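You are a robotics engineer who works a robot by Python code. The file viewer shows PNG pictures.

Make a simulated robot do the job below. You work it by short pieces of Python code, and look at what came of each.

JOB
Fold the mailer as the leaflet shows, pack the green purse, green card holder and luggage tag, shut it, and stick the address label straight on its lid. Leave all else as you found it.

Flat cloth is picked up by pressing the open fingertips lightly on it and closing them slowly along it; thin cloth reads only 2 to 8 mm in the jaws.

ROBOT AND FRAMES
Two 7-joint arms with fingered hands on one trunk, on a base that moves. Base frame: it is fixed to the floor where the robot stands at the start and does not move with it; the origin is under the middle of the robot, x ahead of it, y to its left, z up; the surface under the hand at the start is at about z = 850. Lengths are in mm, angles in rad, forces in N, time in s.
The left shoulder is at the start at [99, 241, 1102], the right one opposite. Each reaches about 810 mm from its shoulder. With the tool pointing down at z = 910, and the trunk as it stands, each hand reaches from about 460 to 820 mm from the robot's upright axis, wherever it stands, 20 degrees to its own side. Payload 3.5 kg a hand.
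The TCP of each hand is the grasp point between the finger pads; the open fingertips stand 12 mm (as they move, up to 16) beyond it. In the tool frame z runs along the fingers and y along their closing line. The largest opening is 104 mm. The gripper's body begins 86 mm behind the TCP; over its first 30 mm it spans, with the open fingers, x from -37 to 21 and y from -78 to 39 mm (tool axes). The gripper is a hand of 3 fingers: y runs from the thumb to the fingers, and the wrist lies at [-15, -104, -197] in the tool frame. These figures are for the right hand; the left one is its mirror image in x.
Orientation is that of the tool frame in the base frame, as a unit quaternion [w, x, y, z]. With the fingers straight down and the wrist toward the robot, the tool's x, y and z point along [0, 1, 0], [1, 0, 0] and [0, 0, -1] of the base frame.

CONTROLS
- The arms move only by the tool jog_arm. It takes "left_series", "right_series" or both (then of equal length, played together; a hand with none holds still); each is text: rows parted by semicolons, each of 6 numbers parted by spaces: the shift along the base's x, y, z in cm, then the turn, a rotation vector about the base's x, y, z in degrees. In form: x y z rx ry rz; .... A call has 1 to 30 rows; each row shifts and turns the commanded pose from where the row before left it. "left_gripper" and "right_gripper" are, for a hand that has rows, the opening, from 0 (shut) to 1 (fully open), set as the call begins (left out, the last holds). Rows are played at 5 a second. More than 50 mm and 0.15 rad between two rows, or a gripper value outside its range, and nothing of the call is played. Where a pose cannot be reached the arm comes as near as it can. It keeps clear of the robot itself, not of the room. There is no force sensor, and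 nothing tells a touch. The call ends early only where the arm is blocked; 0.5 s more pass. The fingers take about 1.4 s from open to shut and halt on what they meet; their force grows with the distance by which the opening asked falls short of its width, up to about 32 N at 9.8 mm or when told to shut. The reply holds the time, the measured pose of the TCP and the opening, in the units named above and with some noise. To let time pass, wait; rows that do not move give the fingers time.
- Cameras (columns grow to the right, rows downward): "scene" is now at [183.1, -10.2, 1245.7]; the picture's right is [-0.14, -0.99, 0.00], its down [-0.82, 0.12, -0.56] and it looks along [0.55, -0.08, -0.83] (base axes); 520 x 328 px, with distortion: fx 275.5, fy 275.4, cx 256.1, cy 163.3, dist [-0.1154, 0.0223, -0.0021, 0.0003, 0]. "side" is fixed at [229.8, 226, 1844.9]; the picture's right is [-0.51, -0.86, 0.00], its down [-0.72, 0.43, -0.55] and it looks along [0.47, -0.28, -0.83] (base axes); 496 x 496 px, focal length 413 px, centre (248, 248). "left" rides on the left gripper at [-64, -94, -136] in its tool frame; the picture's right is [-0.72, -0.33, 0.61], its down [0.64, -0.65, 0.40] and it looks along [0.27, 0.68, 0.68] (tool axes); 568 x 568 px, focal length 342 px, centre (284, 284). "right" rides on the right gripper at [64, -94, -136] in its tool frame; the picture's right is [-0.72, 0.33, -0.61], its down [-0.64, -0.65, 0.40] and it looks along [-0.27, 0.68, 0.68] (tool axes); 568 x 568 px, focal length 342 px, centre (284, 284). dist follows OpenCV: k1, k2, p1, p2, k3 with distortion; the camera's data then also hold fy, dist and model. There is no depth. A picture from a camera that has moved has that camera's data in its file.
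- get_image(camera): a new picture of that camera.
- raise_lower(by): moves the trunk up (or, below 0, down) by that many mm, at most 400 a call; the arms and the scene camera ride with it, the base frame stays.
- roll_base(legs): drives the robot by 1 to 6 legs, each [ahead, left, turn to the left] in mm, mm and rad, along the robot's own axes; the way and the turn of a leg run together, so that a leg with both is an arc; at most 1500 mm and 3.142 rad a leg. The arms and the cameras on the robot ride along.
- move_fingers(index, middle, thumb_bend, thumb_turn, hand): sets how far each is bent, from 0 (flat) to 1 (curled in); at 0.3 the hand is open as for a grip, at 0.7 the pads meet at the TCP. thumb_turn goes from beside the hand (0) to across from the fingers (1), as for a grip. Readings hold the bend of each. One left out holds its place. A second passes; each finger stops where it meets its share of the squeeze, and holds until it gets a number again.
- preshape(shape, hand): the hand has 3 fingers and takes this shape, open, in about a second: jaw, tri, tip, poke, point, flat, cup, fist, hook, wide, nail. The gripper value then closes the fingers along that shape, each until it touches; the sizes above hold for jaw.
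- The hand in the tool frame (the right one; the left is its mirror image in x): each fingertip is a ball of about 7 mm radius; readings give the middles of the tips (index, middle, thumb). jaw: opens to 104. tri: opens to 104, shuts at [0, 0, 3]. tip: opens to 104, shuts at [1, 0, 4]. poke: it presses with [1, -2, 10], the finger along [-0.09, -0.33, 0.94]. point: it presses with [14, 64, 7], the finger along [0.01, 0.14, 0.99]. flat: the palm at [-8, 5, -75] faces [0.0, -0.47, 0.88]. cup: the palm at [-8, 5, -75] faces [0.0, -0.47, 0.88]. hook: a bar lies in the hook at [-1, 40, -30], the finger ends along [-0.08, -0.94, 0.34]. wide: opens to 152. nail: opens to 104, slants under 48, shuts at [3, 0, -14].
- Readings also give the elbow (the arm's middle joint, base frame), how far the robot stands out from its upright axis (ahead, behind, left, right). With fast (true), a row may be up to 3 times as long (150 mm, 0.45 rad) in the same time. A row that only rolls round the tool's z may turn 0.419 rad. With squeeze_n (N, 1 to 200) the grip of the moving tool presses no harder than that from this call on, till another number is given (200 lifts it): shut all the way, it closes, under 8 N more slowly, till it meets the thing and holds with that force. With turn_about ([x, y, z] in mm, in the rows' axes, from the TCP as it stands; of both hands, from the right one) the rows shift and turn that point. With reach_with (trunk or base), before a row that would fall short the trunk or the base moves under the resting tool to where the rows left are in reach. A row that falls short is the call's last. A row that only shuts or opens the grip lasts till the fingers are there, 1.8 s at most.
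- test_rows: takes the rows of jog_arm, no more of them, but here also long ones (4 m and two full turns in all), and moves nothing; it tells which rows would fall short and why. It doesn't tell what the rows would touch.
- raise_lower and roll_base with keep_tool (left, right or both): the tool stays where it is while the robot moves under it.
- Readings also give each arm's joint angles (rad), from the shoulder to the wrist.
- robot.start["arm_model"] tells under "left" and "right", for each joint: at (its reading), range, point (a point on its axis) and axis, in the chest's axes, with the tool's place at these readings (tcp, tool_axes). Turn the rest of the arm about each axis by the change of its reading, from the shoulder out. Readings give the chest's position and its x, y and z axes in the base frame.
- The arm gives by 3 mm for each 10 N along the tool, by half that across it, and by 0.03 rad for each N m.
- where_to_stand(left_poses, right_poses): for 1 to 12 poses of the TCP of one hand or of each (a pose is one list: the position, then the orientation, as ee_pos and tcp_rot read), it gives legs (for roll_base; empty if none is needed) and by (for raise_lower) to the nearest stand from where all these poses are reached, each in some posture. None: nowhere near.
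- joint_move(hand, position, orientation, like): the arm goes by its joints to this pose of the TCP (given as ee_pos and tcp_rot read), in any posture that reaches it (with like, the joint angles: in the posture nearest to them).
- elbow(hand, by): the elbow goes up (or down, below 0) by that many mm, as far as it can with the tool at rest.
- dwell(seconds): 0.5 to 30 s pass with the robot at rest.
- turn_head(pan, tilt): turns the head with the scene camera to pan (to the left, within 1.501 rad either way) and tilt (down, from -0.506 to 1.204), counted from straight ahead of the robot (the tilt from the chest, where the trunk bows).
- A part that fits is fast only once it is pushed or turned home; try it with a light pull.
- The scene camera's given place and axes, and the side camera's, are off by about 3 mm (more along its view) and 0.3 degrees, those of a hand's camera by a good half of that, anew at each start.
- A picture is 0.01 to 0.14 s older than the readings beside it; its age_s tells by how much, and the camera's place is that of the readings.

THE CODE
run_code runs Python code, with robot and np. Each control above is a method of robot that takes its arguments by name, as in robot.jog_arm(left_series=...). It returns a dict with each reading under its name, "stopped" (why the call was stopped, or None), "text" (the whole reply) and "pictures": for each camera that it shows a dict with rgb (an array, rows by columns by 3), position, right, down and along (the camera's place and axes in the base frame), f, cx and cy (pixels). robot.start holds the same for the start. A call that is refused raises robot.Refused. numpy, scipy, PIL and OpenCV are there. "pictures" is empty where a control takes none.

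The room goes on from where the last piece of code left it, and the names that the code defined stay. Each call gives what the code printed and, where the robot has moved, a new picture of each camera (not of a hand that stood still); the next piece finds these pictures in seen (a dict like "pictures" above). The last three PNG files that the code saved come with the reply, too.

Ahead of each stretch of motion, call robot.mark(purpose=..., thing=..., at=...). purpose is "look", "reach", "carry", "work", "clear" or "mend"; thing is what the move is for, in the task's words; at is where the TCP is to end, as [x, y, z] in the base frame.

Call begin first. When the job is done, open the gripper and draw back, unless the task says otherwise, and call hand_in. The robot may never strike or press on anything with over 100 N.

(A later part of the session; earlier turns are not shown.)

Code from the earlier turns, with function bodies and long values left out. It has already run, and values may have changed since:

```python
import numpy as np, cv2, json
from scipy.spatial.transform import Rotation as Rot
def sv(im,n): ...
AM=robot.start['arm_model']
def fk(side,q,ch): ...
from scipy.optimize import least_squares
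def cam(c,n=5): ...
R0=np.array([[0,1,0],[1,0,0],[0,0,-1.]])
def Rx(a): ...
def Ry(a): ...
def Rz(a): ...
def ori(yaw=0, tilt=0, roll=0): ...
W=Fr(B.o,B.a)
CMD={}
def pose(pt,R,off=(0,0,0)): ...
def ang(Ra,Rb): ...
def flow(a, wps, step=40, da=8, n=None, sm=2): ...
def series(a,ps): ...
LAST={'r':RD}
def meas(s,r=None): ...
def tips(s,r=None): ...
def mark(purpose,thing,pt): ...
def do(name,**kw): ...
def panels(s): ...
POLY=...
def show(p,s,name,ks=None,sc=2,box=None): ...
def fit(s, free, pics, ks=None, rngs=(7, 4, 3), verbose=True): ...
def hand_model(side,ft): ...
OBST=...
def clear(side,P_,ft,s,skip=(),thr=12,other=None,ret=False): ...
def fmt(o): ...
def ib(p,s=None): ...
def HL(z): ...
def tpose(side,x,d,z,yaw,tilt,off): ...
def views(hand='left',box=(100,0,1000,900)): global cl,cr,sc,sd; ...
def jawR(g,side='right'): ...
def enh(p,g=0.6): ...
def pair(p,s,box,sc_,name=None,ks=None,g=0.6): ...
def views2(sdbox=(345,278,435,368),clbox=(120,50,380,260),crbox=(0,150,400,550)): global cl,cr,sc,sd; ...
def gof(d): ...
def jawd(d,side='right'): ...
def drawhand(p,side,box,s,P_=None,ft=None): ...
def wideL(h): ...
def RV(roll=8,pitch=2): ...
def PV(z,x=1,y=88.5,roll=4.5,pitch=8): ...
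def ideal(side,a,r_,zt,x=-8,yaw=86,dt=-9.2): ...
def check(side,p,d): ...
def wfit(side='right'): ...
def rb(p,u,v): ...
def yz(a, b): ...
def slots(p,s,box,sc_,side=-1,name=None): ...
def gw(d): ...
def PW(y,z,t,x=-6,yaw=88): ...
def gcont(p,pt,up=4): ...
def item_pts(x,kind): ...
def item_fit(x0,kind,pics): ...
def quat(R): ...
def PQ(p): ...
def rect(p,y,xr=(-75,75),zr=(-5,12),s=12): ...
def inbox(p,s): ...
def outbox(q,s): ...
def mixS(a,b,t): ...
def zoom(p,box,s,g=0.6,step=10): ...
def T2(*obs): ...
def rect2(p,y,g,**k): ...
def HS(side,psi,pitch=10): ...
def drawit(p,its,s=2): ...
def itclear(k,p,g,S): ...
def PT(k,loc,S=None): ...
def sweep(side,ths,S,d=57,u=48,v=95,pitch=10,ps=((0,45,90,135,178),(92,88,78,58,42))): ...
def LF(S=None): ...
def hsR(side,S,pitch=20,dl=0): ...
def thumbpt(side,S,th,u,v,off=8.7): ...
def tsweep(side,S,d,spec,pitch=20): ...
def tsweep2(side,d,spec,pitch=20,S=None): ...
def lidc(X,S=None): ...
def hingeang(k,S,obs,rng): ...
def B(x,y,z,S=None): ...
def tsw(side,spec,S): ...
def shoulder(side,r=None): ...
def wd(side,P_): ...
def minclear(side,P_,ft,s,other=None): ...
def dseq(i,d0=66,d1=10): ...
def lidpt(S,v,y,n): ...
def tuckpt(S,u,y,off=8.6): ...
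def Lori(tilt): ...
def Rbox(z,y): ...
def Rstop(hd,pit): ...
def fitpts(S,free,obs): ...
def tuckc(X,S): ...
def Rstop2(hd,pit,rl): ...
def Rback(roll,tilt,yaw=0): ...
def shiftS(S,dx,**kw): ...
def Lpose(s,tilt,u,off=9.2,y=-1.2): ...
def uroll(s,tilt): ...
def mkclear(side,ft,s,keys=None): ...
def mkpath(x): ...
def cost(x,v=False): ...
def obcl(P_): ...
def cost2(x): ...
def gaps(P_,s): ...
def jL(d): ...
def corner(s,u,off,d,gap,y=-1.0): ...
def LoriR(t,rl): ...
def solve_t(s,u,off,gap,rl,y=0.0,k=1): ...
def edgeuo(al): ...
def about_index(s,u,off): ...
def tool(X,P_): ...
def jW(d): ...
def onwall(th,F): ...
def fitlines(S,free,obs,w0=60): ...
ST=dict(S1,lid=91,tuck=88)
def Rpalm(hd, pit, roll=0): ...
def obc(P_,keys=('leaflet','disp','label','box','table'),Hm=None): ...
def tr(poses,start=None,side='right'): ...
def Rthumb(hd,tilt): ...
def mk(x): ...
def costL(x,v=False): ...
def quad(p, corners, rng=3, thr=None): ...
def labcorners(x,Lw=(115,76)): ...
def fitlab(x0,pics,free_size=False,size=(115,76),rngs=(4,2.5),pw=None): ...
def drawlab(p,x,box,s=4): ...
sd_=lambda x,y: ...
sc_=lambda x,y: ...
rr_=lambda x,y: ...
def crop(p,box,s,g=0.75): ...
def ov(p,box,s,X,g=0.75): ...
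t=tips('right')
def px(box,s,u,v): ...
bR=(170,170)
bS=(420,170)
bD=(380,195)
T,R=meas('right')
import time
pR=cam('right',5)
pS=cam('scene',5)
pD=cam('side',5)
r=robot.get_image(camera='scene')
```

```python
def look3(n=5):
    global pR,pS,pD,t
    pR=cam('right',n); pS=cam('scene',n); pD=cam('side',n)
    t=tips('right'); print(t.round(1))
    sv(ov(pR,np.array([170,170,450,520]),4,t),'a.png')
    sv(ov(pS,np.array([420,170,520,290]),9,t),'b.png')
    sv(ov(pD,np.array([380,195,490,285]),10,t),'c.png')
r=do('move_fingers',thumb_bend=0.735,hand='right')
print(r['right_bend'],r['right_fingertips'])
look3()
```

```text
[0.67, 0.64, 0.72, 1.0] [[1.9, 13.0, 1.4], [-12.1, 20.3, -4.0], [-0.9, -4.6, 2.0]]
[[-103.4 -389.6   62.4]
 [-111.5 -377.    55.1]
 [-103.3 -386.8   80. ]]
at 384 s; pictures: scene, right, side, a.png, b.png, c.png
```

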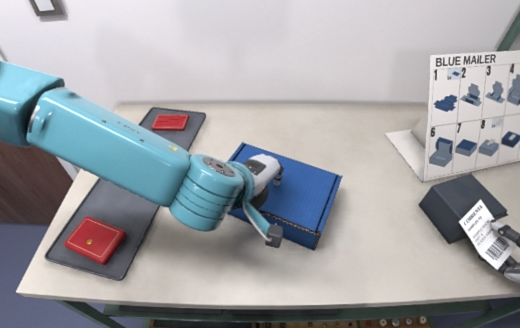

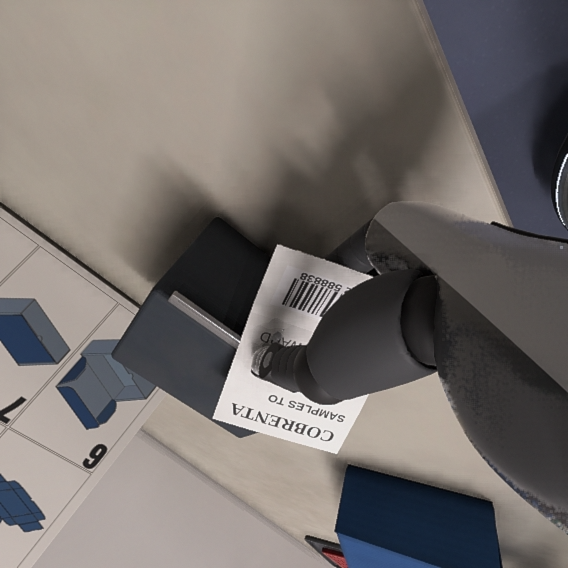

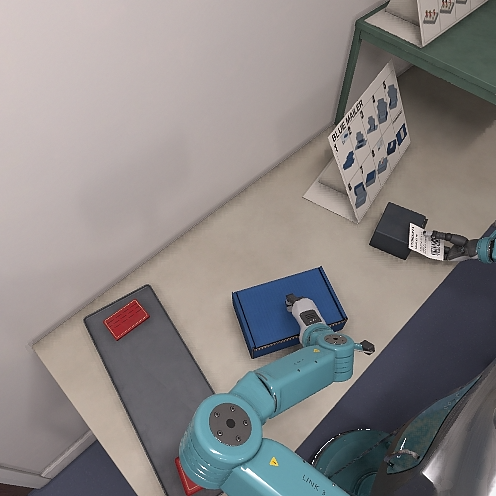

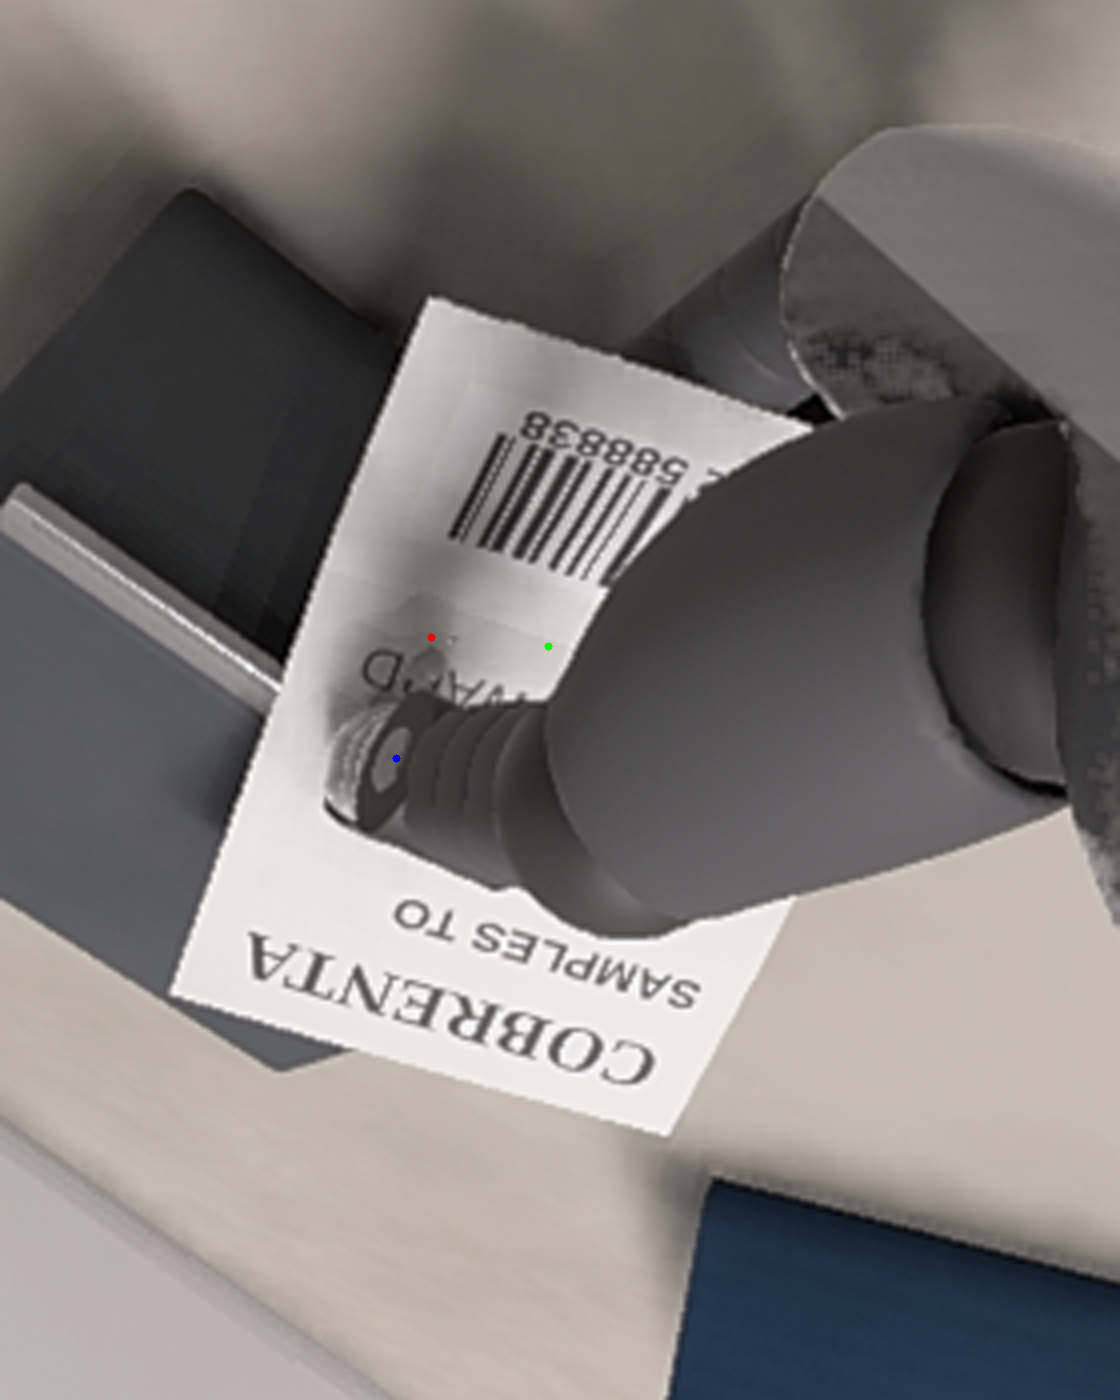

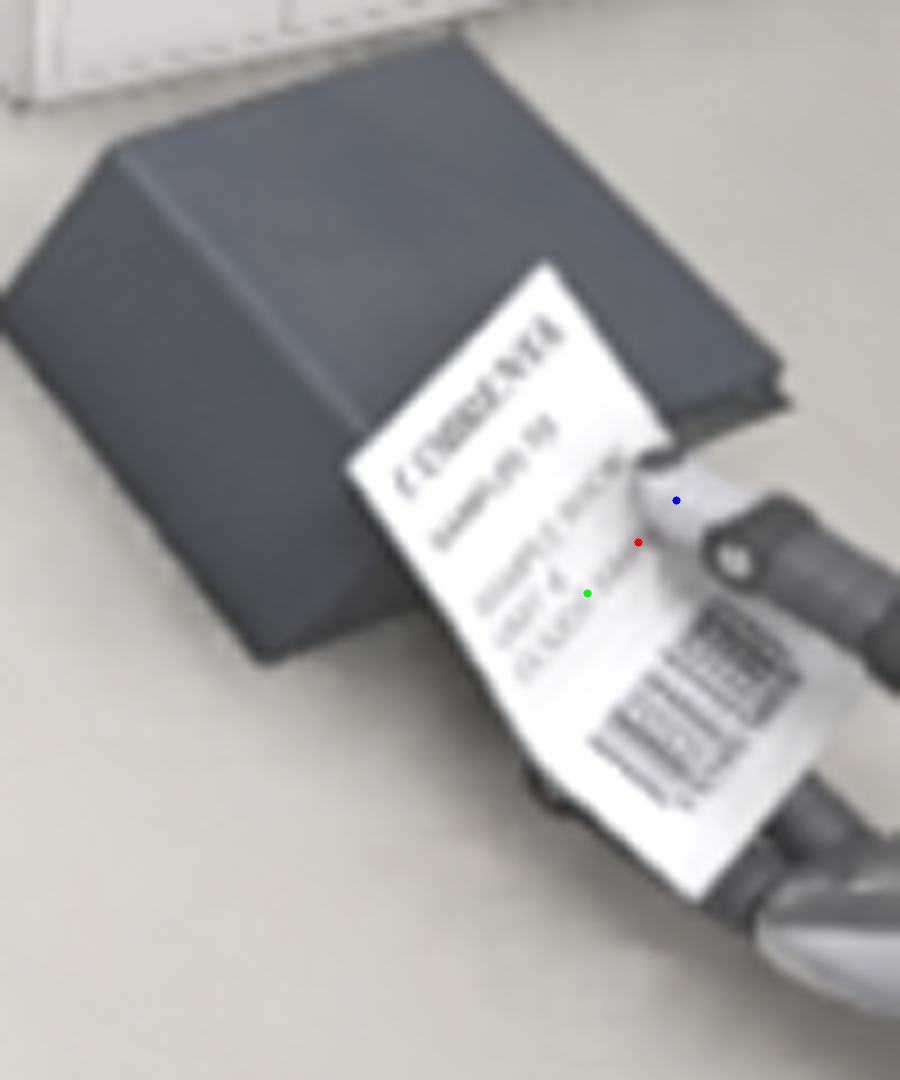

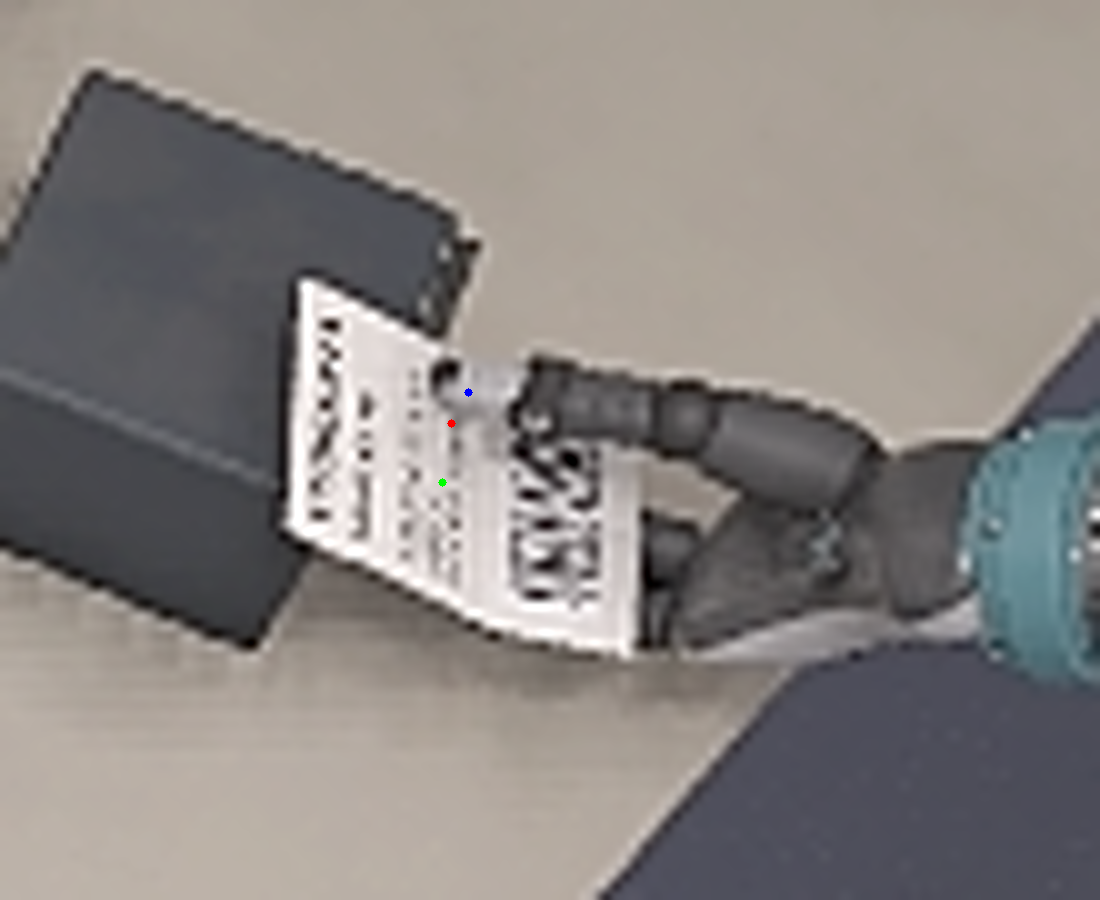

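```python
T,R=meas('right')
for n,a,b in [('farL',(670,1137),(345,467)),('farR',(168,995),(547,258))]:
    X,res=T2((pR,*px(bR,4,*a)),(pS,*px(bS,9,*b))); print(n,X.round(1),res,'tool',((X-T)@R).round(1))
X,res=T2((pD,*px(bD,10,632,657)),(pS,*px(bS,9,697,902))); print('nearL',X.round(1),res,((X-T)@R).round(1))
r=do('move_fingers',index=0.70,hand='right')
print(r['right_bend'],r['right_fingertips'])
look3()
```

```text
farL [ -95.3 -306.2   86.3] [0.0, 0.0] tool [-78.3 -10.7  26.1]
farR [ -53.1 -369.4  100.1] [0.7, 0.7] tool [ -7.8 -24.8  54.5]
nearL [-177.6 -374.8   42.7] [0.2, 0.2] [-27.6  33.1 -68.2]
[0.66, 0.57, 0.76, 1.0] [[5.8, 11.4, 5.0], [-12.1, 25.7, 0.2], [-2.7, 1.1, -1.3]]
[[-100.3 -392.8   64.9]
 [-108.7 -376.1   50.7]
 [-108.2 -385.8   75.2]]
at 385 s; pictures: scene, right, side, a.png, b.png, c.png
```

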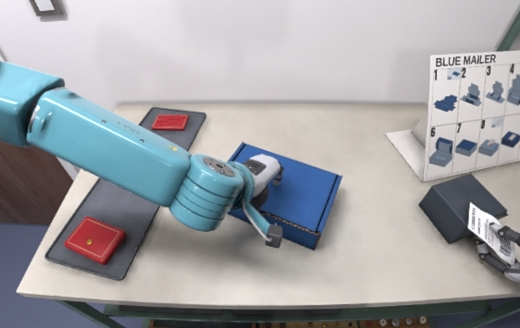

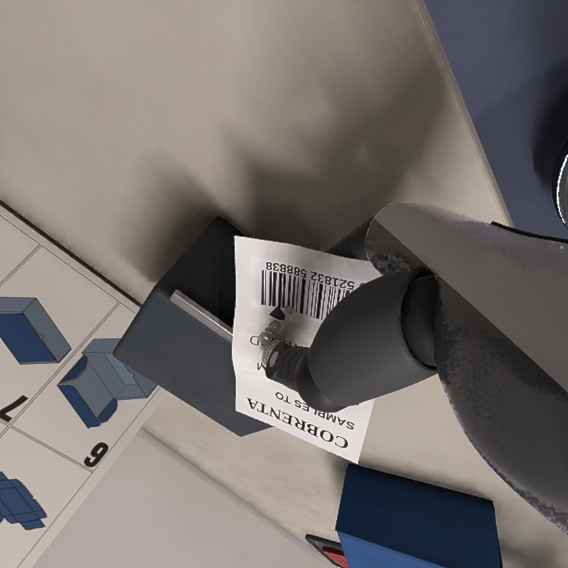

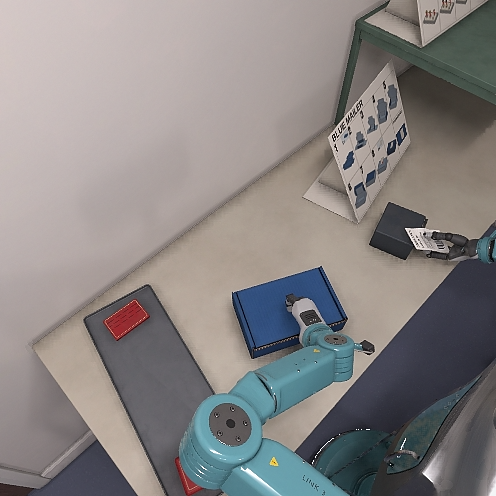

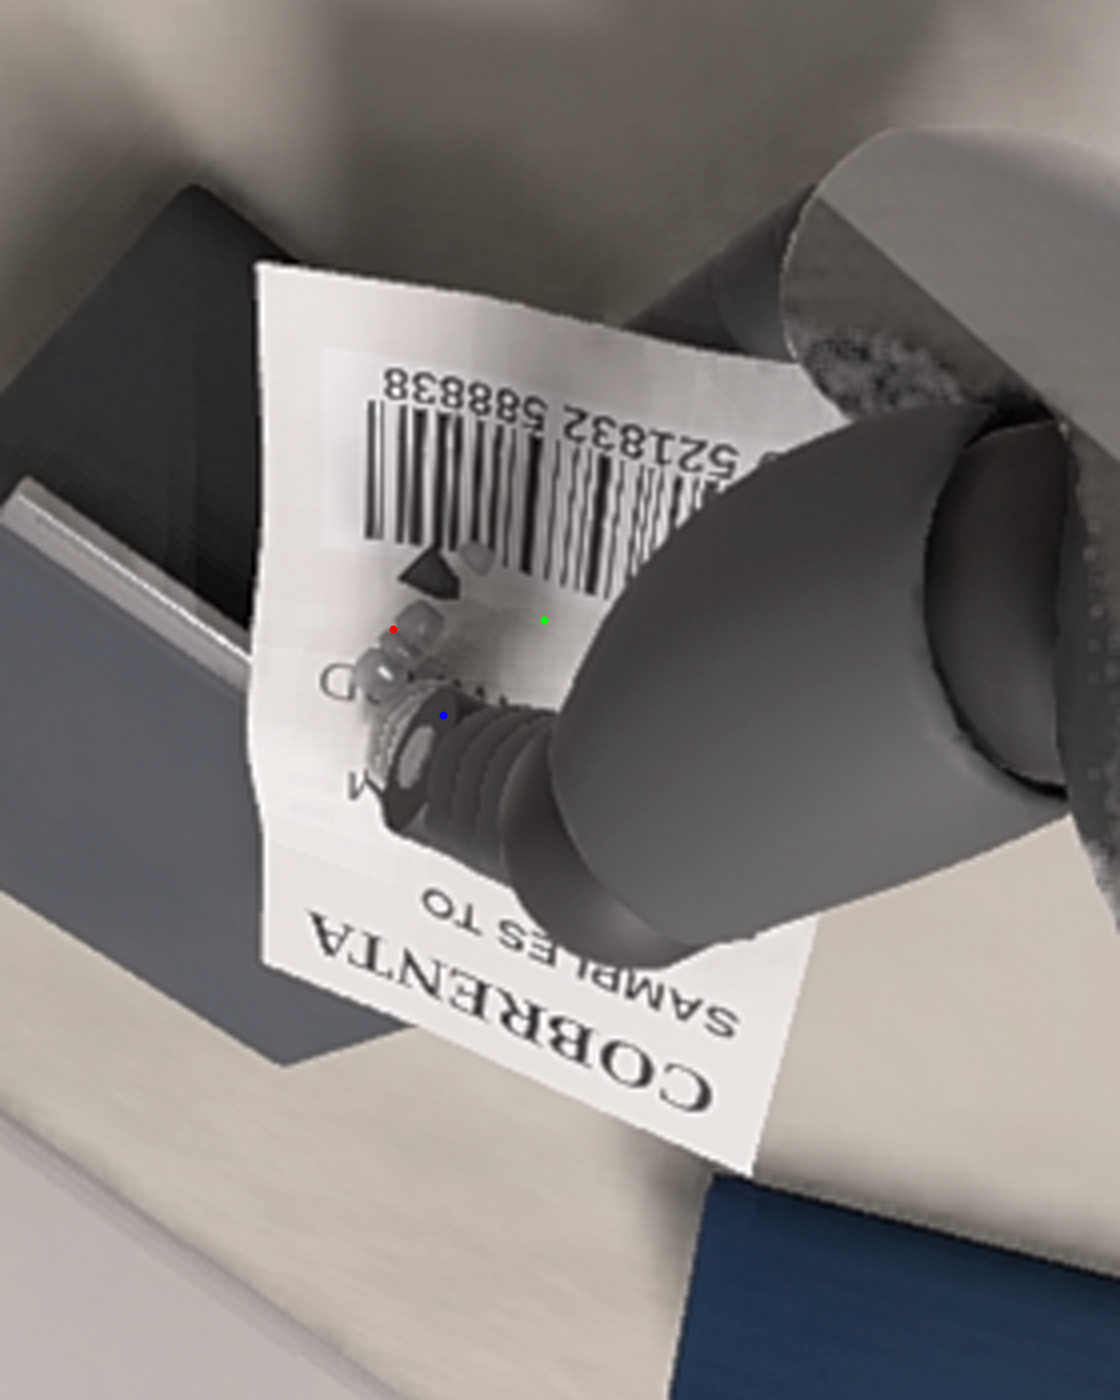

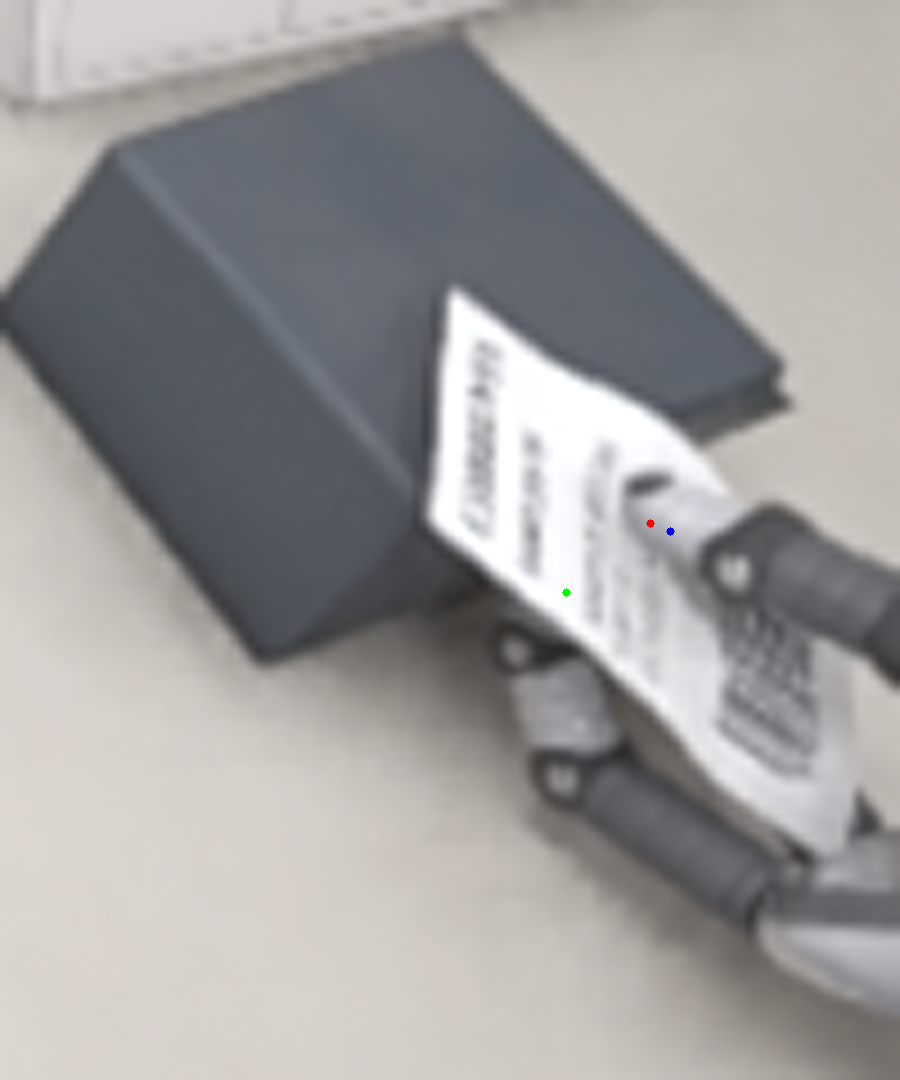

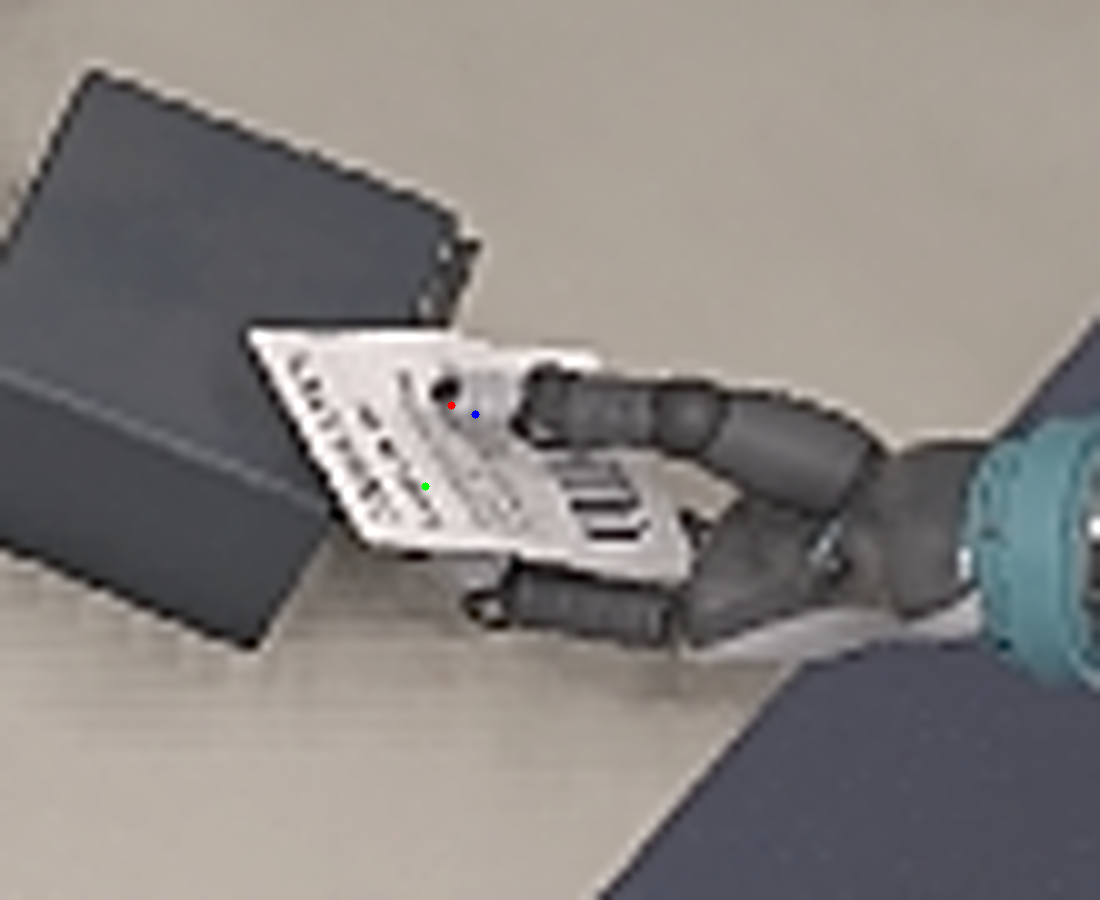

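```python
T,R=meas('right'); print(T,ang(R,Rpalm(11.7,0)))
C={}
for n,a,b,c in [('farL',(752,1175),(425,520),(365,543)),('farR',(263,962),(453,285),(245,328))]:
    X,res=T2((pR,*px(bR,4,*a)),(pS,*px(bS,9,*b)),(pD,*px(bD,10,*c))); C[n]=X; print(n,X.round(1),res,'tool',((X-T)@R).round(1))
X,res=T2((pD,*px(bD,10,692,583)),(pS,*px(bS,9,845,858))); C['nearL']=X; print('nearL',X.round(1),res,((X-T)@R).round(1))
X,res=T2((pD,*px(bD,10,598,352)),(pR,*px(bR,4,256,262))); C['nearR']=X; print('nearR',X.round(1),res,((X-T)@R).round(1))
for a,b in [('farL','farR'),('nearL','nearR'),('farL','nearL'),('farR','nearR')]:
    d=C[a]-C[b]; print(a,b,np.linalg.norm(d).round(1),np.degrees(np.arctan2(d[1],d[0])).round(1),np.degrees(np.arcsin(d[2]/np.linalg.norm(d))).round(1))
P=np.array(list(C.values())); u,s,vt=np.linalg.svd(P-P.mean(0)); print(vt[2],(P-P.mean(0))@vt[2], (t-P.mean(0))@vt[2])
```

```text
[-106.3 -388.1   76.3] 0.35109504368964634
farL [-113.4 -311.1   95.1] [0.3, 0.7, 0.9] tool [-77.  -18.4   8.6]
farR [ -50.5 -354.8   87.6] [0.9, 0.4, 0.6] tool [-21.5 -11.3  61.3]
nearL [-178.1 -391.5   63.7] [1.8, 1.8] [-11.1  12.8 -70.9]
nearR [-118.3 -443.2   58.9] [0.0, 0.0] [ 51.7  17.2 -22.7]
farL farR 76.9 145.2 5.6
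nearL nearR 79.3 139.1 3.5
farL nearL 107.9 51.2 16.9
farR nearR 115.0 52.6 14.4
[-0.1 -0.3  1. ] [ 1.3 -1.2 -1.3  1.2] [ -8. -25.   1.]
at 385 s; pictures: none, as the robot has not moved
```

```python
am=robot.start['arm_model']; print(str(am['right'])[:1500])
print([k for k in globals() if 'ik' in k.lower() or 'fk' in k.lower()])
print(ST if not hasattr(ST,'shape') else ST.round(1))
print(OBST)
```

```text
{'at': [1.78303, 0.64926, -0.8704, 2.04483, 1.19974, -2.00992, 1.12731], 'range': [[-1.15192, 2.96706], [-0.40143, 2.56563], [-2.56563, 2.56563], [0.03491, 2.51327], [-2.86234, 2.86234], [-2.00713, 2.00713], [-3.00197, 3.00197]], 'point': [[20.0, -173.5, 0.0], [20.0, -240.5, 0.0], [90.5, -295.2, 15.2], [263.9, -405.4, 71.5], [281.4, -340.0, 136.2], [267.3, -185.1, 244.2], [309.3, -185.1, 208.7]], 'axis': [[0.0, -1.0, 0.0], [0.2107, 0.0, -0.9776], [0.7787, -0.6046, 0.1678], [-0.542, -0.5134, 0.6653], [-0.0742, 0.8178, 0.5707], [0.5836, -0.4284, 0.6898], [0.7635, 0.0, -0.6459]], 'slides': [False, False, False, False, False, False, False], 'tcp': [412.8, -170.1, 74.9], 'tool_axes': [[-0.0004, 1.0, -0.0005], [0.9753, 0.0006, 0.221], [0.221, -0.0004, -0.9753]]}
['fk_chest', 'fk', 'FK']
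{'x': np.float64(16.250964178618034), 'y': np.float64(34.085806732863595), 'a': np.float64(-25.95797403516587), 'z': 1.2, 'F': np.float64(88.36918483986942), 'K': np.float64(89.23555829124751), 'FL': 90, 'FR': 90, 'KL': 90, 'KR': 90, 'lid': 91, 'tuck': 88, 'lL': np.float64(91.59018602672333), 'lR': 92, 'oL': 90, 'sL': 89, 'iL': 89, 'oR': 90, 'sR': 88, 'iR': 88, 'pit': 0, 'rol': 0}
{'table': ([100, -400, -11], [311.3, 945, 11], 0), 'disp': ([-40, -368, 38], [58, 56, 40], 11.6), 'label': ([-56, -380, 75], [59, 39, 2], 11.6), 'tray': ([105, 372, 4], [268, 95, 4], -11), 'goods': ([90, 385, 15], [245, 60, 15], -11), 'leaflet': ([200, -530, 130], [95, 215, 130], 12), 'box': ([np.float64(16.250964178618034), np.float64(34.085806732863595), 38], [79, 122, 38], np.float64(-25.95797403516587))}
at 385 s; pictures: none, as the robot has not moved
```

```python
def chest(): r=LAST['r']; return (np.array(r['chest position']),r['chest axes'])
def ikq(side,P_,q0,ch=None):
    ch=ch or chest(); rg=np.array(AM[side]['range']); Tb=W.w(P_[0]); Rb=W.R@P_[1]
    def rs(q):
        T_,R_,_,_=fk(side,q,ch)
        return np.r_[(T_-Tb),200*Rot.from_matrix(R_@Rb.T).as_rotvec(),0.5*(q-q0)]
    so=least_squares(rs,np.clip(q0,rg[:,0]+0.031,rg[:,1]-0.031),bounds=(rg[:,0]+0.03,rg[:,1]-0.03))
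    q=so.x; return q,np.linalg.norm(so.fun[:6]),np.minimum(q-rg[:,0],rg[:,1]-q).min()
def ikpath(side,ps,q0=None):
    q=np.array(LAST['r'][side+'_joint angles']) if q0 is None else q0; e=0;m=9
    for P_ in ps:
        q,e1,m1=ikq(side,P_,q); e=max(e,e1); m=min(m,m1)
    return q,e,m
# label frame in the tool
def labframe(C):
    ex=(C['farL']+C['farR']-C['nearL']-C['nearR']); ey=(C['farL']-C['farR'])*2+(C['nearL']-C['nearR'])
    ey/=np.linalg.norm(ey); ex-=ey*(ex@ey); ex/=np.linalg.norm(ex); return (C['farL']+C['farR'])/2,np.c_[ex,ey,np.cross(ex,ey)]
T,R=meas('right'); Fo,Fr=labframe(C); Ft=(Fo-T)@R; FR_=R.T@Fr; print(Ft,FR_.round(2))
ftR=LAST['r']['right_fingertips']
def placeP(cx,cy,a,inc,h=0,xe=57,ye=-15):
    Rl=Rz(a)@Ry(inc); o=np.array([cx,cy,73.5+h])+Rz(a)@np.array([xe,ye,0]); Rt=Rl@FR_.T
    return (o-Rt@Ft,Rt)
Hm=hand_model('right',ftR)
for a in (-26,-10,10,25,40,55):
  for inc in (30,):
    P_=placeP(16,34,a,inc)
    ps=flow((T,R),[(np.array([-70,-300,130.]),Rpalm(25,5)),(np.array([0,-170,140.]),Rpalm(10,15)),P_])
    q,e,m=ikpath('right',ps)
    X=P_[0]+Hm[:,:3]@P_[1].T; z=(X[:,2]-Hm[:,3]-73)
    w=P_[0]+P_[1]@np.array([-15,-104,-197])
    print(a,inc,P_[0].round(),'wrist',w.round(),round(wd('right',P_)),'q',q.round(2),round(e,1),round(m,2),'clear',z.min().round(1),Hm[z.argmin(),4])
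```

```text
[-49.3 -14.8  34.9] [[-0.6 -0.8  0.2]
 [-0.3 -0.1 -1. ]
 [ 0.7 -0.7 -0.1]]
-26 30 [  8.   5. 106.] wrist [ 47. 152. 269.] 584 q [ 1.5 -0.4 -1.7  0.4  1.4 -2.  -1.5] 1.6 0.03 clear -4.7 1.0
-10 30 [ 17.   4. 106.] wrist [ 13. 156. 269.] 559 q [ 1.6 -0.2 -1.8  0.8  1.4 -1.9 -1.5] 0.0 0.05 clear -4.7 1.0
10 30 [ 27.   6. 106.] wrist [-29. 148. 269.] 521 q [ 1.6 -0.1 -1.8  1.1  1.3 -1.9 -1.6] 0.0 0.05 clear -4.7 1.0
25 30 [ 34.   9. 106.] wrist [-57. 132. 269.] 490 q [ 1.6 -0.  -1.8  1.4  1.2 -1.8 -1.8] 0.0 0.05 clear -4.7 1.0
40 30 [ 40.  15. 106.] wrist [-80. 110. 269.] 459 q [ 1.7  0.1 -1.9  1.6  1.1 -1.7 -1.9] 0.0 0.05 clear -4.7 1.0
55 30 [ 44.  22. 106.] wrist [-96.  83. 269.] 430 q [ 1.7  0.1 -1.9  1.7  1.  -1.6 -2. ] 0.0 0.05 clear -4.7 1.0
at 385 s; pictures: none, as the robot has not moved
```

```python
print({k:np.round(np.array(v,float),1).tolist() if k!='tuck' else None for k,v in POLY.items() if k in('bottom','F','K','lid','oR','base','front','back')})
print(POLY.keys())
M=panels(ST)
for k in POLY:
    P=np.array(POLY[k],float); P=np.c_[P,np.zeros(len(P))] if P.shape[1]==2 else P
    X=ib(P@M[k][:3,:3].T+M[k][:3,3],ST); print(k,X.min(0).round(1),X.max(0).round(1))
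```

```text
{'base': [[-76.7, -121.0], [76.7, -121.0], [76.7, 121.0], [-76.7, 121.0]], 'F': [[0.0, -118.5], [71.0, -118.5], [71.0, -11.0], [64.0, -9.0], [60.5, 0.0], [64.0, 9.0], [71.0, 11.0], [71.0, 118.5], [0.0, 118.5]], 'K': [[0.0, -118.5], [70.8, -118.5], [70.8, 118.5], [0.0, 118.5]], 'lid': [[0.0, -109.5], [150.0, -109.5], [150.0, 109.5], [0.0, 109.5]], 'oR': [[0.0, -77.8], [72.0, -77.8], [72.0, 77.8], [0.0, 77.8]]}
dict_keys(['base', 'F', 'K', 'FL', 'FR', 'KL', 'KR', 'lid', 'tuck', 'lL', 'lR', 'oL', 'sL', 'iL', 'oR', 'sR', 'iR'])
base [ -76.7 -121.     1.2] [ 76.7 121.    1.2]
F [ -78.7 -118.5    1.2] [-76.7 118.5  72.2]
K [  76.7 -118.5    1.2] [ 77.6 118.5  72. ]
FL [-78.7 118.5   4. ] [ -5.2 118.5  70.7]
FR [ -78.7 -118.5    4. ] [  -5.2 -118.5   70.7]
KL [  5.1 118.5   4. ] [ 77.6 118.5  70.7]
KR [   5.1 -118.5    4. ] [  77.6 -118.5   70.7]
lid [ -72.4 -109.5   71.4] [ 77.6 109.5  72. ]
tuck [ -74.4 -105.     6.1] [-72.4 105.   71.4]
lL [-65.9 107.8   9.3] [ 75.1 109.5  72. ]
lR [ -65.9 -109.5    9.3] [  75.1 -107.3   72. ]
oL [-77.8 121.    1.2] [ 77.8 121.   73.2]
sL [-74.5 114.   73.2] [ 74.5 121.   73.3]
iL [-74.3 111.6   5.4] [ 74.3 114.   73.3]
oR [ -77.8 -121.     1.2] [  77.8 -121.    73.2]
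sR [ -74.5 -121.    73.2] [  74.5 -114.    73.4]
iR [ -74.3 -114.     5.6] [  74.3 -109.3   73.4]
at 385 s; pictures: none, as the robot has not moved
```

```python
def jW2(d):
    zt=np.interp(d,[60,90,104,120,140,167],[3.8,4.3,4,3,-2,-13]); return np.array([[-5.8,d/2-0.3,zt],[11.2,d/2-0.4,zt],[0.4,-d/2-0.4,zt-0.7]])
def turnP(S,ft,dz=0,gap=1.5,yaw=-104,tilt=-8,roll=8):
    Rb=Rz(S['a'])@ori(yaw,tilt,roll)
    P_=pose(B(-79.7-7.3-gap,-102,62+dz,S),Rb,ft[1]); return P_
ft=jW2(140)
for tl in (-6,-7,-8):
    P_=turnP(ST,ft,tilt=tl); print(tl,ib(P_[0]+ft@P_[1].T).round(1).tolist())
S1=dict(ST); S1.update(x=10,y=25,a=55)
def Sm(f): s=dict(ST); s.update({k:ST[k]+(S1[k]-ST[k])*f for k in 'xya'}); return s
P0=turnP(ST,ft,dz=25)
app=flow(CMD['left'],[P0]); print(len(app))
q,e,m=ikpath('left',app); print(q.round(2),e,m)
for f in np.linspace(0,1,6):
    P_=turnP(Sm(f),ft); q,e,m=ikq('left',P_,q); print(f,P_[0].round(),q.round(2),round(e,1),round(m,2),round(wd('left',P_)),fmt(clear('left',P_,ft,Sm(f),thr=6)))
print(tr([P0],side='left'))
qL=q
def placeQ(S,inc,phi=0,h=0,xe=57,ye=-15):
    ax=np.array([np.sin(np.radians(phi)),np.cos(np.radians(phi)),0])
    Rl=Rz(S['a'])@Rot.from_rotvec(ax*np.radians(inc)).as_matrix(); Rt=Rl@FR_.T
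    o=B(xe,ye-38.3,73.5+h,S)+Rl@np.array([0,38.3,0])
    return (o-Rt@Ft,Rt)
for inc in (28,35,42):
  for phi in (0,10):
    PR=placeQ(S1,inc,phi)
    ps=flow((T,R),[(np.array([-70,-300,130.]),Rpalm(25,5)),(np.array([0,-170,140.]),Rpalm(15,15)),PR]); q,e,m=ikpath('right',ps)
    print(inc,phi,ib(PR[0],S1).round(),q.round(2),round(e,1),round(m,2),fmt(clear('right',PR,ftR,S1,thr=15)))
    for yaw,rl in ((-90,-20),(-90,-30),(-100,-30),(-110,-30)):
        fl=jW2(50); PL=pose(B(45,-15,81,S1),Rz(S1['a'])@Rz(-90)@Rx(rl)@Rz(yaw+90)@R0,(-3,0,4))
        q2,e2,m2=ikq('left',PL,qL); print('    L',yaw,rl,round(e2,1),round(m2,2),round(wd('left',PL)),fmt({k:v for k,v in clear('left',PL,fl,None,thr=40,other=(PR,ftR)).items() if k[0]=='otherhand'}))
```

```text
-6 [[-104.9, -98.0, 59.6], [-88.5, -102.0, 62.0], [-67.3, 36.1, 75.7]]
-7 [[-104.9, -98.0, 59.6], [-88.5, -102.0, 62.0], [-67.7, 35.9, 78.1]]
-8 [[-104.9, -98.0, 59.6], [-88.5, -102.0, 62.0], [-68.1, 35.7, 80.5]]
14
[ 2.2 -0.1 -2.5  1.6  0.1  0.6  1.2] 0.0018894016016067791 0.03000000000000025
0.0 [-73.  42.  68.] [ 2.2 -0.1 -2.5  1.5  0.1  0.6  1.2] 0.0 0.03 458 box/thtip:-3.0 lid/thtip:0.6 tuck/thtip:1.6 F/midtip:2.1 box/midtip:2.5 F/thtip:5.0
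0.2 [-73.  15.  68.] [ 2.2 -0.2 -2.5  1.6  0.1  0.4  1.4] 0.0 0.03 450 box/index:-9.1 box/idxtip:-9.1 box/midtip:-4.2 box/thtip:-3.0 lid/thtip:0.6 tuck/thtip:1.6 F/midtip:2.1 box/middle:2.4 F/thtip:5.0
0.4 [-66. -11.  68.] [ 2.2 -0.2 -2.5  1.6  0.1  0.2  1.8] 0.0 0.03 451 box/thtip:-3.0 lid/thtip:0.6 tuck/thtip:1.6 F/midtip:2.1 F/thtip:5.0
0.6000000000000001 [-52. -33.  68.] [ 2.2 -0.3 -2.5  1.5 -0.3  0.1  2.5] 0.0 0.03 460 box/thtip:-3.0 lid/thtip:0.6 tuck/thtip:1.6 F/midtip:2.1 F/thtip:5.0
0.8 [-34. -50.  68.] [ 2.2 -0.4 -2.5  1.4 -0.6  0.2  3. ] 16.1 0.03 476 box/thtip:-3.0 lid/thtip:0.6 tuck/thtip:1.6 F/midtip:2.1 box/midtip:3.3 F/thtip:5.0
1.0 [-12. -62.  68.] [ 2.1 -0.4 -2.5  1.2 -0.4  0.4  3. ] 47.8 0.03 498 box/thtip:-3.0 box/midtip:-0.8 lid/thtip:0.6 box/index:0.7 box/idxtip:0.7 tuck/thtip:1.6 F/midtip:2.1 box/middle:4.1 F/thtip:5.0
every row is in reach
28 0 [  5. -30. 104.] [ 1.7  0.2 -1.9  1.8  1.  -1.6 -2. ] 0.0 0.04 box/middle:-10.5 box/midtip:-10.5 lid/middle:-7.1 lid/midtip:-7.1 box/idxtip:13.4
    L -90 -20 0.0 0.03 477 otherhand/cam:-4.6 otherhand/idxtip:30.3 otherhand/index:32.2
    L -90 -30 0.0 0.14 491 otherhand/cam:21.6 otherhand/idxtip:30.3 otherhand/index:34.4
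    L -100 -30 0.0 0.39 503 otherhand/idxtip:26.0 otherhand/index:29.2 otherhand/cam:37.0
    L -110 -30 0.0 0.51 518 otherhand/idxtip:21.7 otherhand/index:24.0 otherhand/midtip:38.7
28 10 [  5. -31. 106.] [ 1.7  0.2 -1.9  1.8  1.1 -1.6 -2. ] 0.0 0.03 box/middle:-8.2 box/midtip:-8.2 lid/middle:-4.7 lid/midtip:-4.7 box/idxtip:14.2
    L -90 -20 0.0 0.03 477 otherhand/cam:-6.2 otherhand/idxtip:30.4 otherhand/index:31.7
    L -90 -30 0.0 0.14 491 otherhand/cam:19.9 otherhand/idxtip:30.5 otherhand/index:33.9
    L -100 -30 0.0 0.39 503 otherhand/idxtip:26.2 otherhand/index:28.6 otherhand/cam:37.6
    L -110 -30 0.0 0.51 518 otherhand/idxtip:21.8 otherhand/index:23.3 otherhand/midtip:38.8
35 0 [  9. -30. 110.] [ 1.7  0.1 -1.9  1.7  1.1 -1.6 -2.1] 0.0 0.05 box/middle:-0.7 box/midtip:-0.7 lid/middle:2.7 lid/midtip:2.7
    L -90 -20 0.0 0.03 477 otherhand/cam:-20.3 otherhand/wrist:29.6 otherhand/idxtip:29.6 otherhand/index:30.2
    L -90 -30 0.0 0.14 491 otherhand/cam:2.6 otherhand/idxtip:30.3 otherhand/index:32.4
    L -100 -30 0.0 0.39 503 otherhand/cam:17.9 otherhand/idxtip:25.8 otherhand/index:27.0
    L -110 -30 0.0 0.51 518 otherhand/idxtip:20.8 otherhand/index:21.5 otherhand/cam:36.9 otherhand/midtip:38.2 otherhand/middle:39.3
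35 10 [  9. -32. 112.] [ 1.8  0.1 -1.9  1.6  1.2 -1.6 -2.1] 0.0 0.06 box/middle:2.2 box/midtip:2.2 lid/middle:5.6 lid/midtip:5.6
    L -90 -20 0.0 0.03 477 otherhand/cam:-20.5 otherhand/wrist:25.6 otherhand/idxtip:29.5 otherhand/index:29.6
    L -90 -30 0.0 0.14 491 otherhand/cam:2.2 otherhand/idxtip:30.6 otherhand/index:31.8
    L -100 -30 0.0 0.39 503 otherhand/cam:20.4 otherhand/idxtip:25.6 otherhand/index:26.3
    L -110 -30 0.0 0.51 518 otherhand/idxtip:20.6 otherhand/index:20.7 otherhand/midtip:38.0 otherhand/middle:38.6
42 0 [ 14. -30. 116.] [ 1.8  0.1 -1.9  1.6  1.2 -1.7 -2.2] 0.0 0.05 box/middle:8.9 box/midtip:8.9 lid/middle:12.3 lid/midtip:12.3
    L -90 -20 0.0 0.03 477 otherhand/cam:-39.1 otherhand/wrist:6.2 otherhand/index:28.4 otherhand/idxtip:28.6 otherhand/thumb:33.8 otherhand/palm:38.8
    L -90 -30 0.0 0.14 491 otherhand/cam:-14.1 otherhand/idxtip:30.0 otherhand/index:30.7 otherhand/wrist:38.6
    L -100 -30 0.0 0.39 503 otherhand/cam:-0.0 otherhand/idxtip:25.1 otherhand/index:25.2
    L -110 -30 0.0 0.51 518 otherhand/cam:18.6 otherhand/index:19.6 otherhand/idxtip:19.6 otherhand/midtip:37.6 otherhand/middle:38.1
42 10 [ 14. -33. 118.] [ 1.8  0.1 -1.9  1.5  1.3 -1.7 -2.3] 0.0 0.04 box/middle:12.3 box/midtip:12.3
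    L -90 -20 0.0 0.03 477 otherhand/cam:-34.9 otherhand/wrist:1.8 otherhand/index:27.1 otherhand/idxtip:28.0 otherhand/palm:34.6 otherhand/thumb:37.0
    L -90 -30 0.0 0.14 491 otherhand/cam:-11.4 otherhand/index:30.0 otherhand/idxtip:30.0 otherhand/wrist:36.4
    L -100 -30 0.0 0.39 503 otherhand/cam:6.0 otherhand/index:24.5 otherhand/idxtip:24.5
    L -110 -30 0.0 0.51 518 otherhand/index:18.8 otherhand/idxtip:18.8 otherhand/cam:26.0 otherhand/middle:37.2 otherhand/midtip:37.2
at 385 s; pictures: scene, side
```

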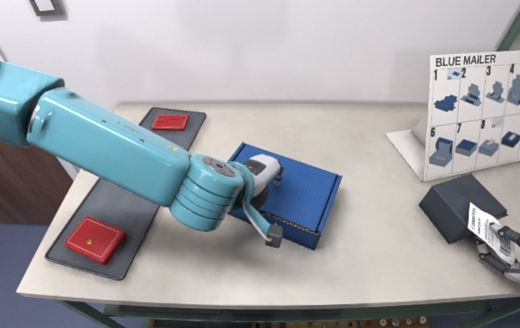

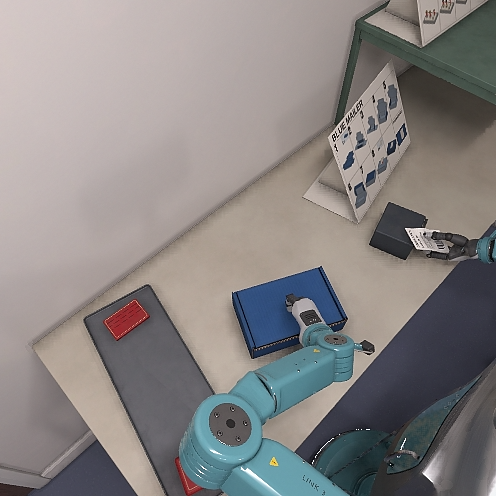

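```python
S1.update(x=5,y=35,a=56)
kw=dict(yaw=-111,tilt=-8,roll=10)
P1=turnP(ST,ft,**kw); print(ib(P1[0]+ft@P1[1].T).round(1).tolist(), fmt(clear('left',P1,ft,ST,thr=8,skip=())))
P0=turnP(ST,ft,dz=28,gap=4,**kw)
app=flow(CMD['left'],[P0],n=8)
arc=[turnP(Sm(f),ft,**kw) for f in np.linspace(0,1,15)]
print(robot.test_rows(left_series=series(CMD['left'],app+arc))['text'][:600])
app=flow(CMD['left'],[(CMD['left'][0]+[0,0,14],ori(-45,6,2)),P0],da=8.3)
print(len(app))
for i,P_ in enumerate(app):
    d=np.interp(i,[1,6],[85,140]); print(i,P_[0].round(),fmt(clear('left',P_,jW2(d),ST,thr=12)))
```

```text
[[-104.2, -96.1, 59.0], [-88.5, -102.0, 62.0], [-52.1, 32.4, 80.0]] box/thtip:-3.5 lid/thtip:0.0 F/midtip:2.1 box/midtip:2.5 box/middle:7.3 F/middle:7.7 tuck/midtip:7.8
every row is in reach
left fingertips at the last pose, as now bent (base frame): [[580.0, -200.0, 907.0], [591.0, -188.0, 910.0], [520.0, -143.0, 921.0]]
14
0 [-44.  60. 103.] 
1 [-44.  59. 107.] 
2 [-45.  58. 109.] 
3 [-47.  57. 109.] 
4 [-49.  55. 108.] 
5 [-51.  53. 106.] 
6 [-53.  51. 105.] 
7 [-55.  50. 104.] 
8 [-58.  48. 102.] 
9 [-60.  46. 101.] 
10 [-62.  44. 100.] 
11 [-64.  42.  98.] box/idxtip:11.9
12 [-66.  40.  97.] box/midtip:10.3
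13 [-68.  38.  96.] box/midtip:11.4
at 385 s; pictures: scene, side
```

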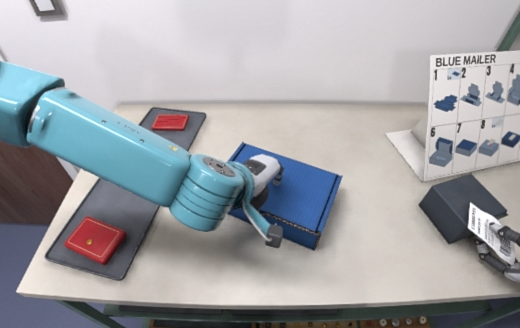

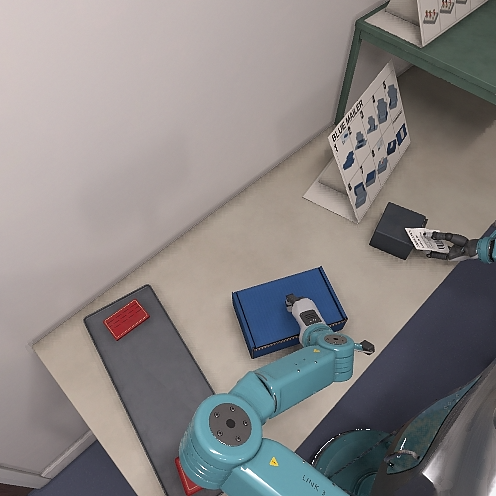

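```python
def jog(L=None,R=None,lg=None,rg=None,**kw):
    a=dict(kw); n=max(len(L or []),len(R or []))
    for s,ps,g in (('left',L,lg),('right',R,rg)):
        if ps is None: continue
        ps=list(ps)+[ps[-1]]*(n-len(ps)); a[s+'_series']=series(CMD[s],ps)
        if g is not None: a[s+'_gripper']=float(g)
    r=do('jog_arm',**a)
    for s,ps in (('left',L),('right',R)):
        if ps is None: continue
        CMD[s]=ps[-1]; m=meas(s); print(s,m[0].round(1),'err',(m[0]-CMD[s][0]).round(1),round(ang(m[1],CMD[s][1]),1),r[s+'_bend'],r[s+'_fingertips'],np.round(r[s+'_joint angles'],2))
    return r
CMD['right']=meas('right')
print((meas('left')[0]-CMD['left'][0]).round(1))
mark('reach','mailer',P0[0])
r=jog(L=app,lg=gw(140))
print(ib(tips('left')).round(1))
```

```text
[-0.3  1.9 -1.3]
left [-67.6  38.4  94.8] err [ 0.5 -0.1 -0.8] 0.2 [0.25, 0.24, 0.0, 0.98] [[-5.6, 69.1, -3.7], [11.1, 70.2, -1.9], [-0.3, -70.3, -4.2]] [ 2.2 -0.1 -2.5  1.5 -0.1  0.7  1.2]
[[-106.2  -95.6   87.9]
 [ -90.8 -102.4   88.8]
 [ -55.1   32.6  108.6]]
at 388 s; pictures: scene, left, side
```

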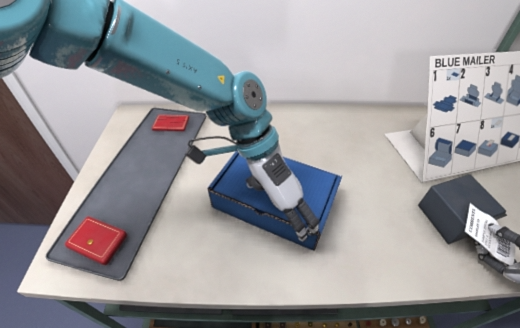

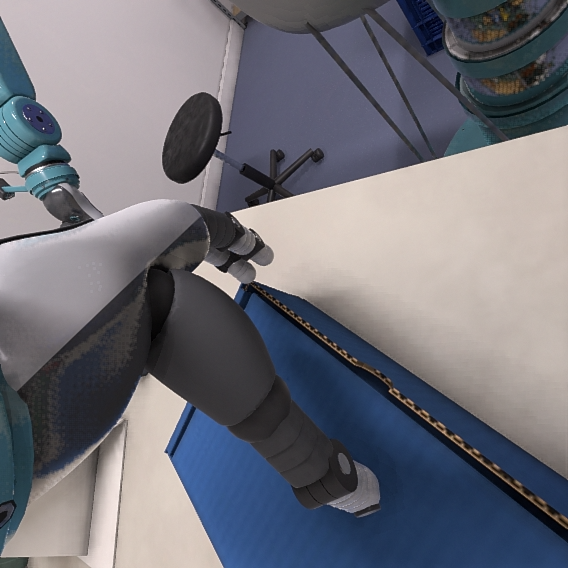

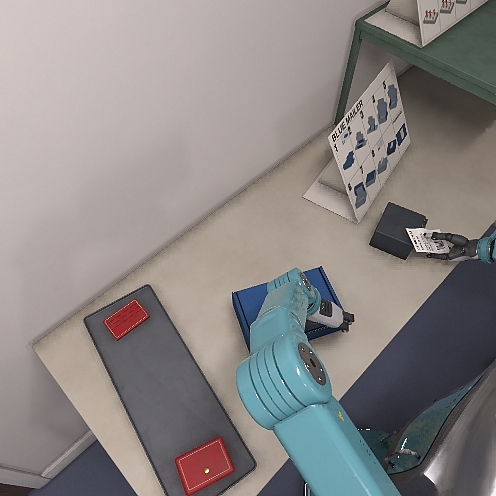

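```python
pL=cam('left'); pS=cam('scene'); pD=cam('side')
s=fit(ST,['x','y','a'],[pL,pS,pD])
show(enh(pL,0.7),ST,'a.png',ks=['F','lid','sR','oR'],sc=2)
```

```text
668 medres 0.84 {'x': '12.6+-0.1', 'y': '35.5+-0.1', 'a': '-26.0+-0.1'}
at 388 s; pictures: a.png
```

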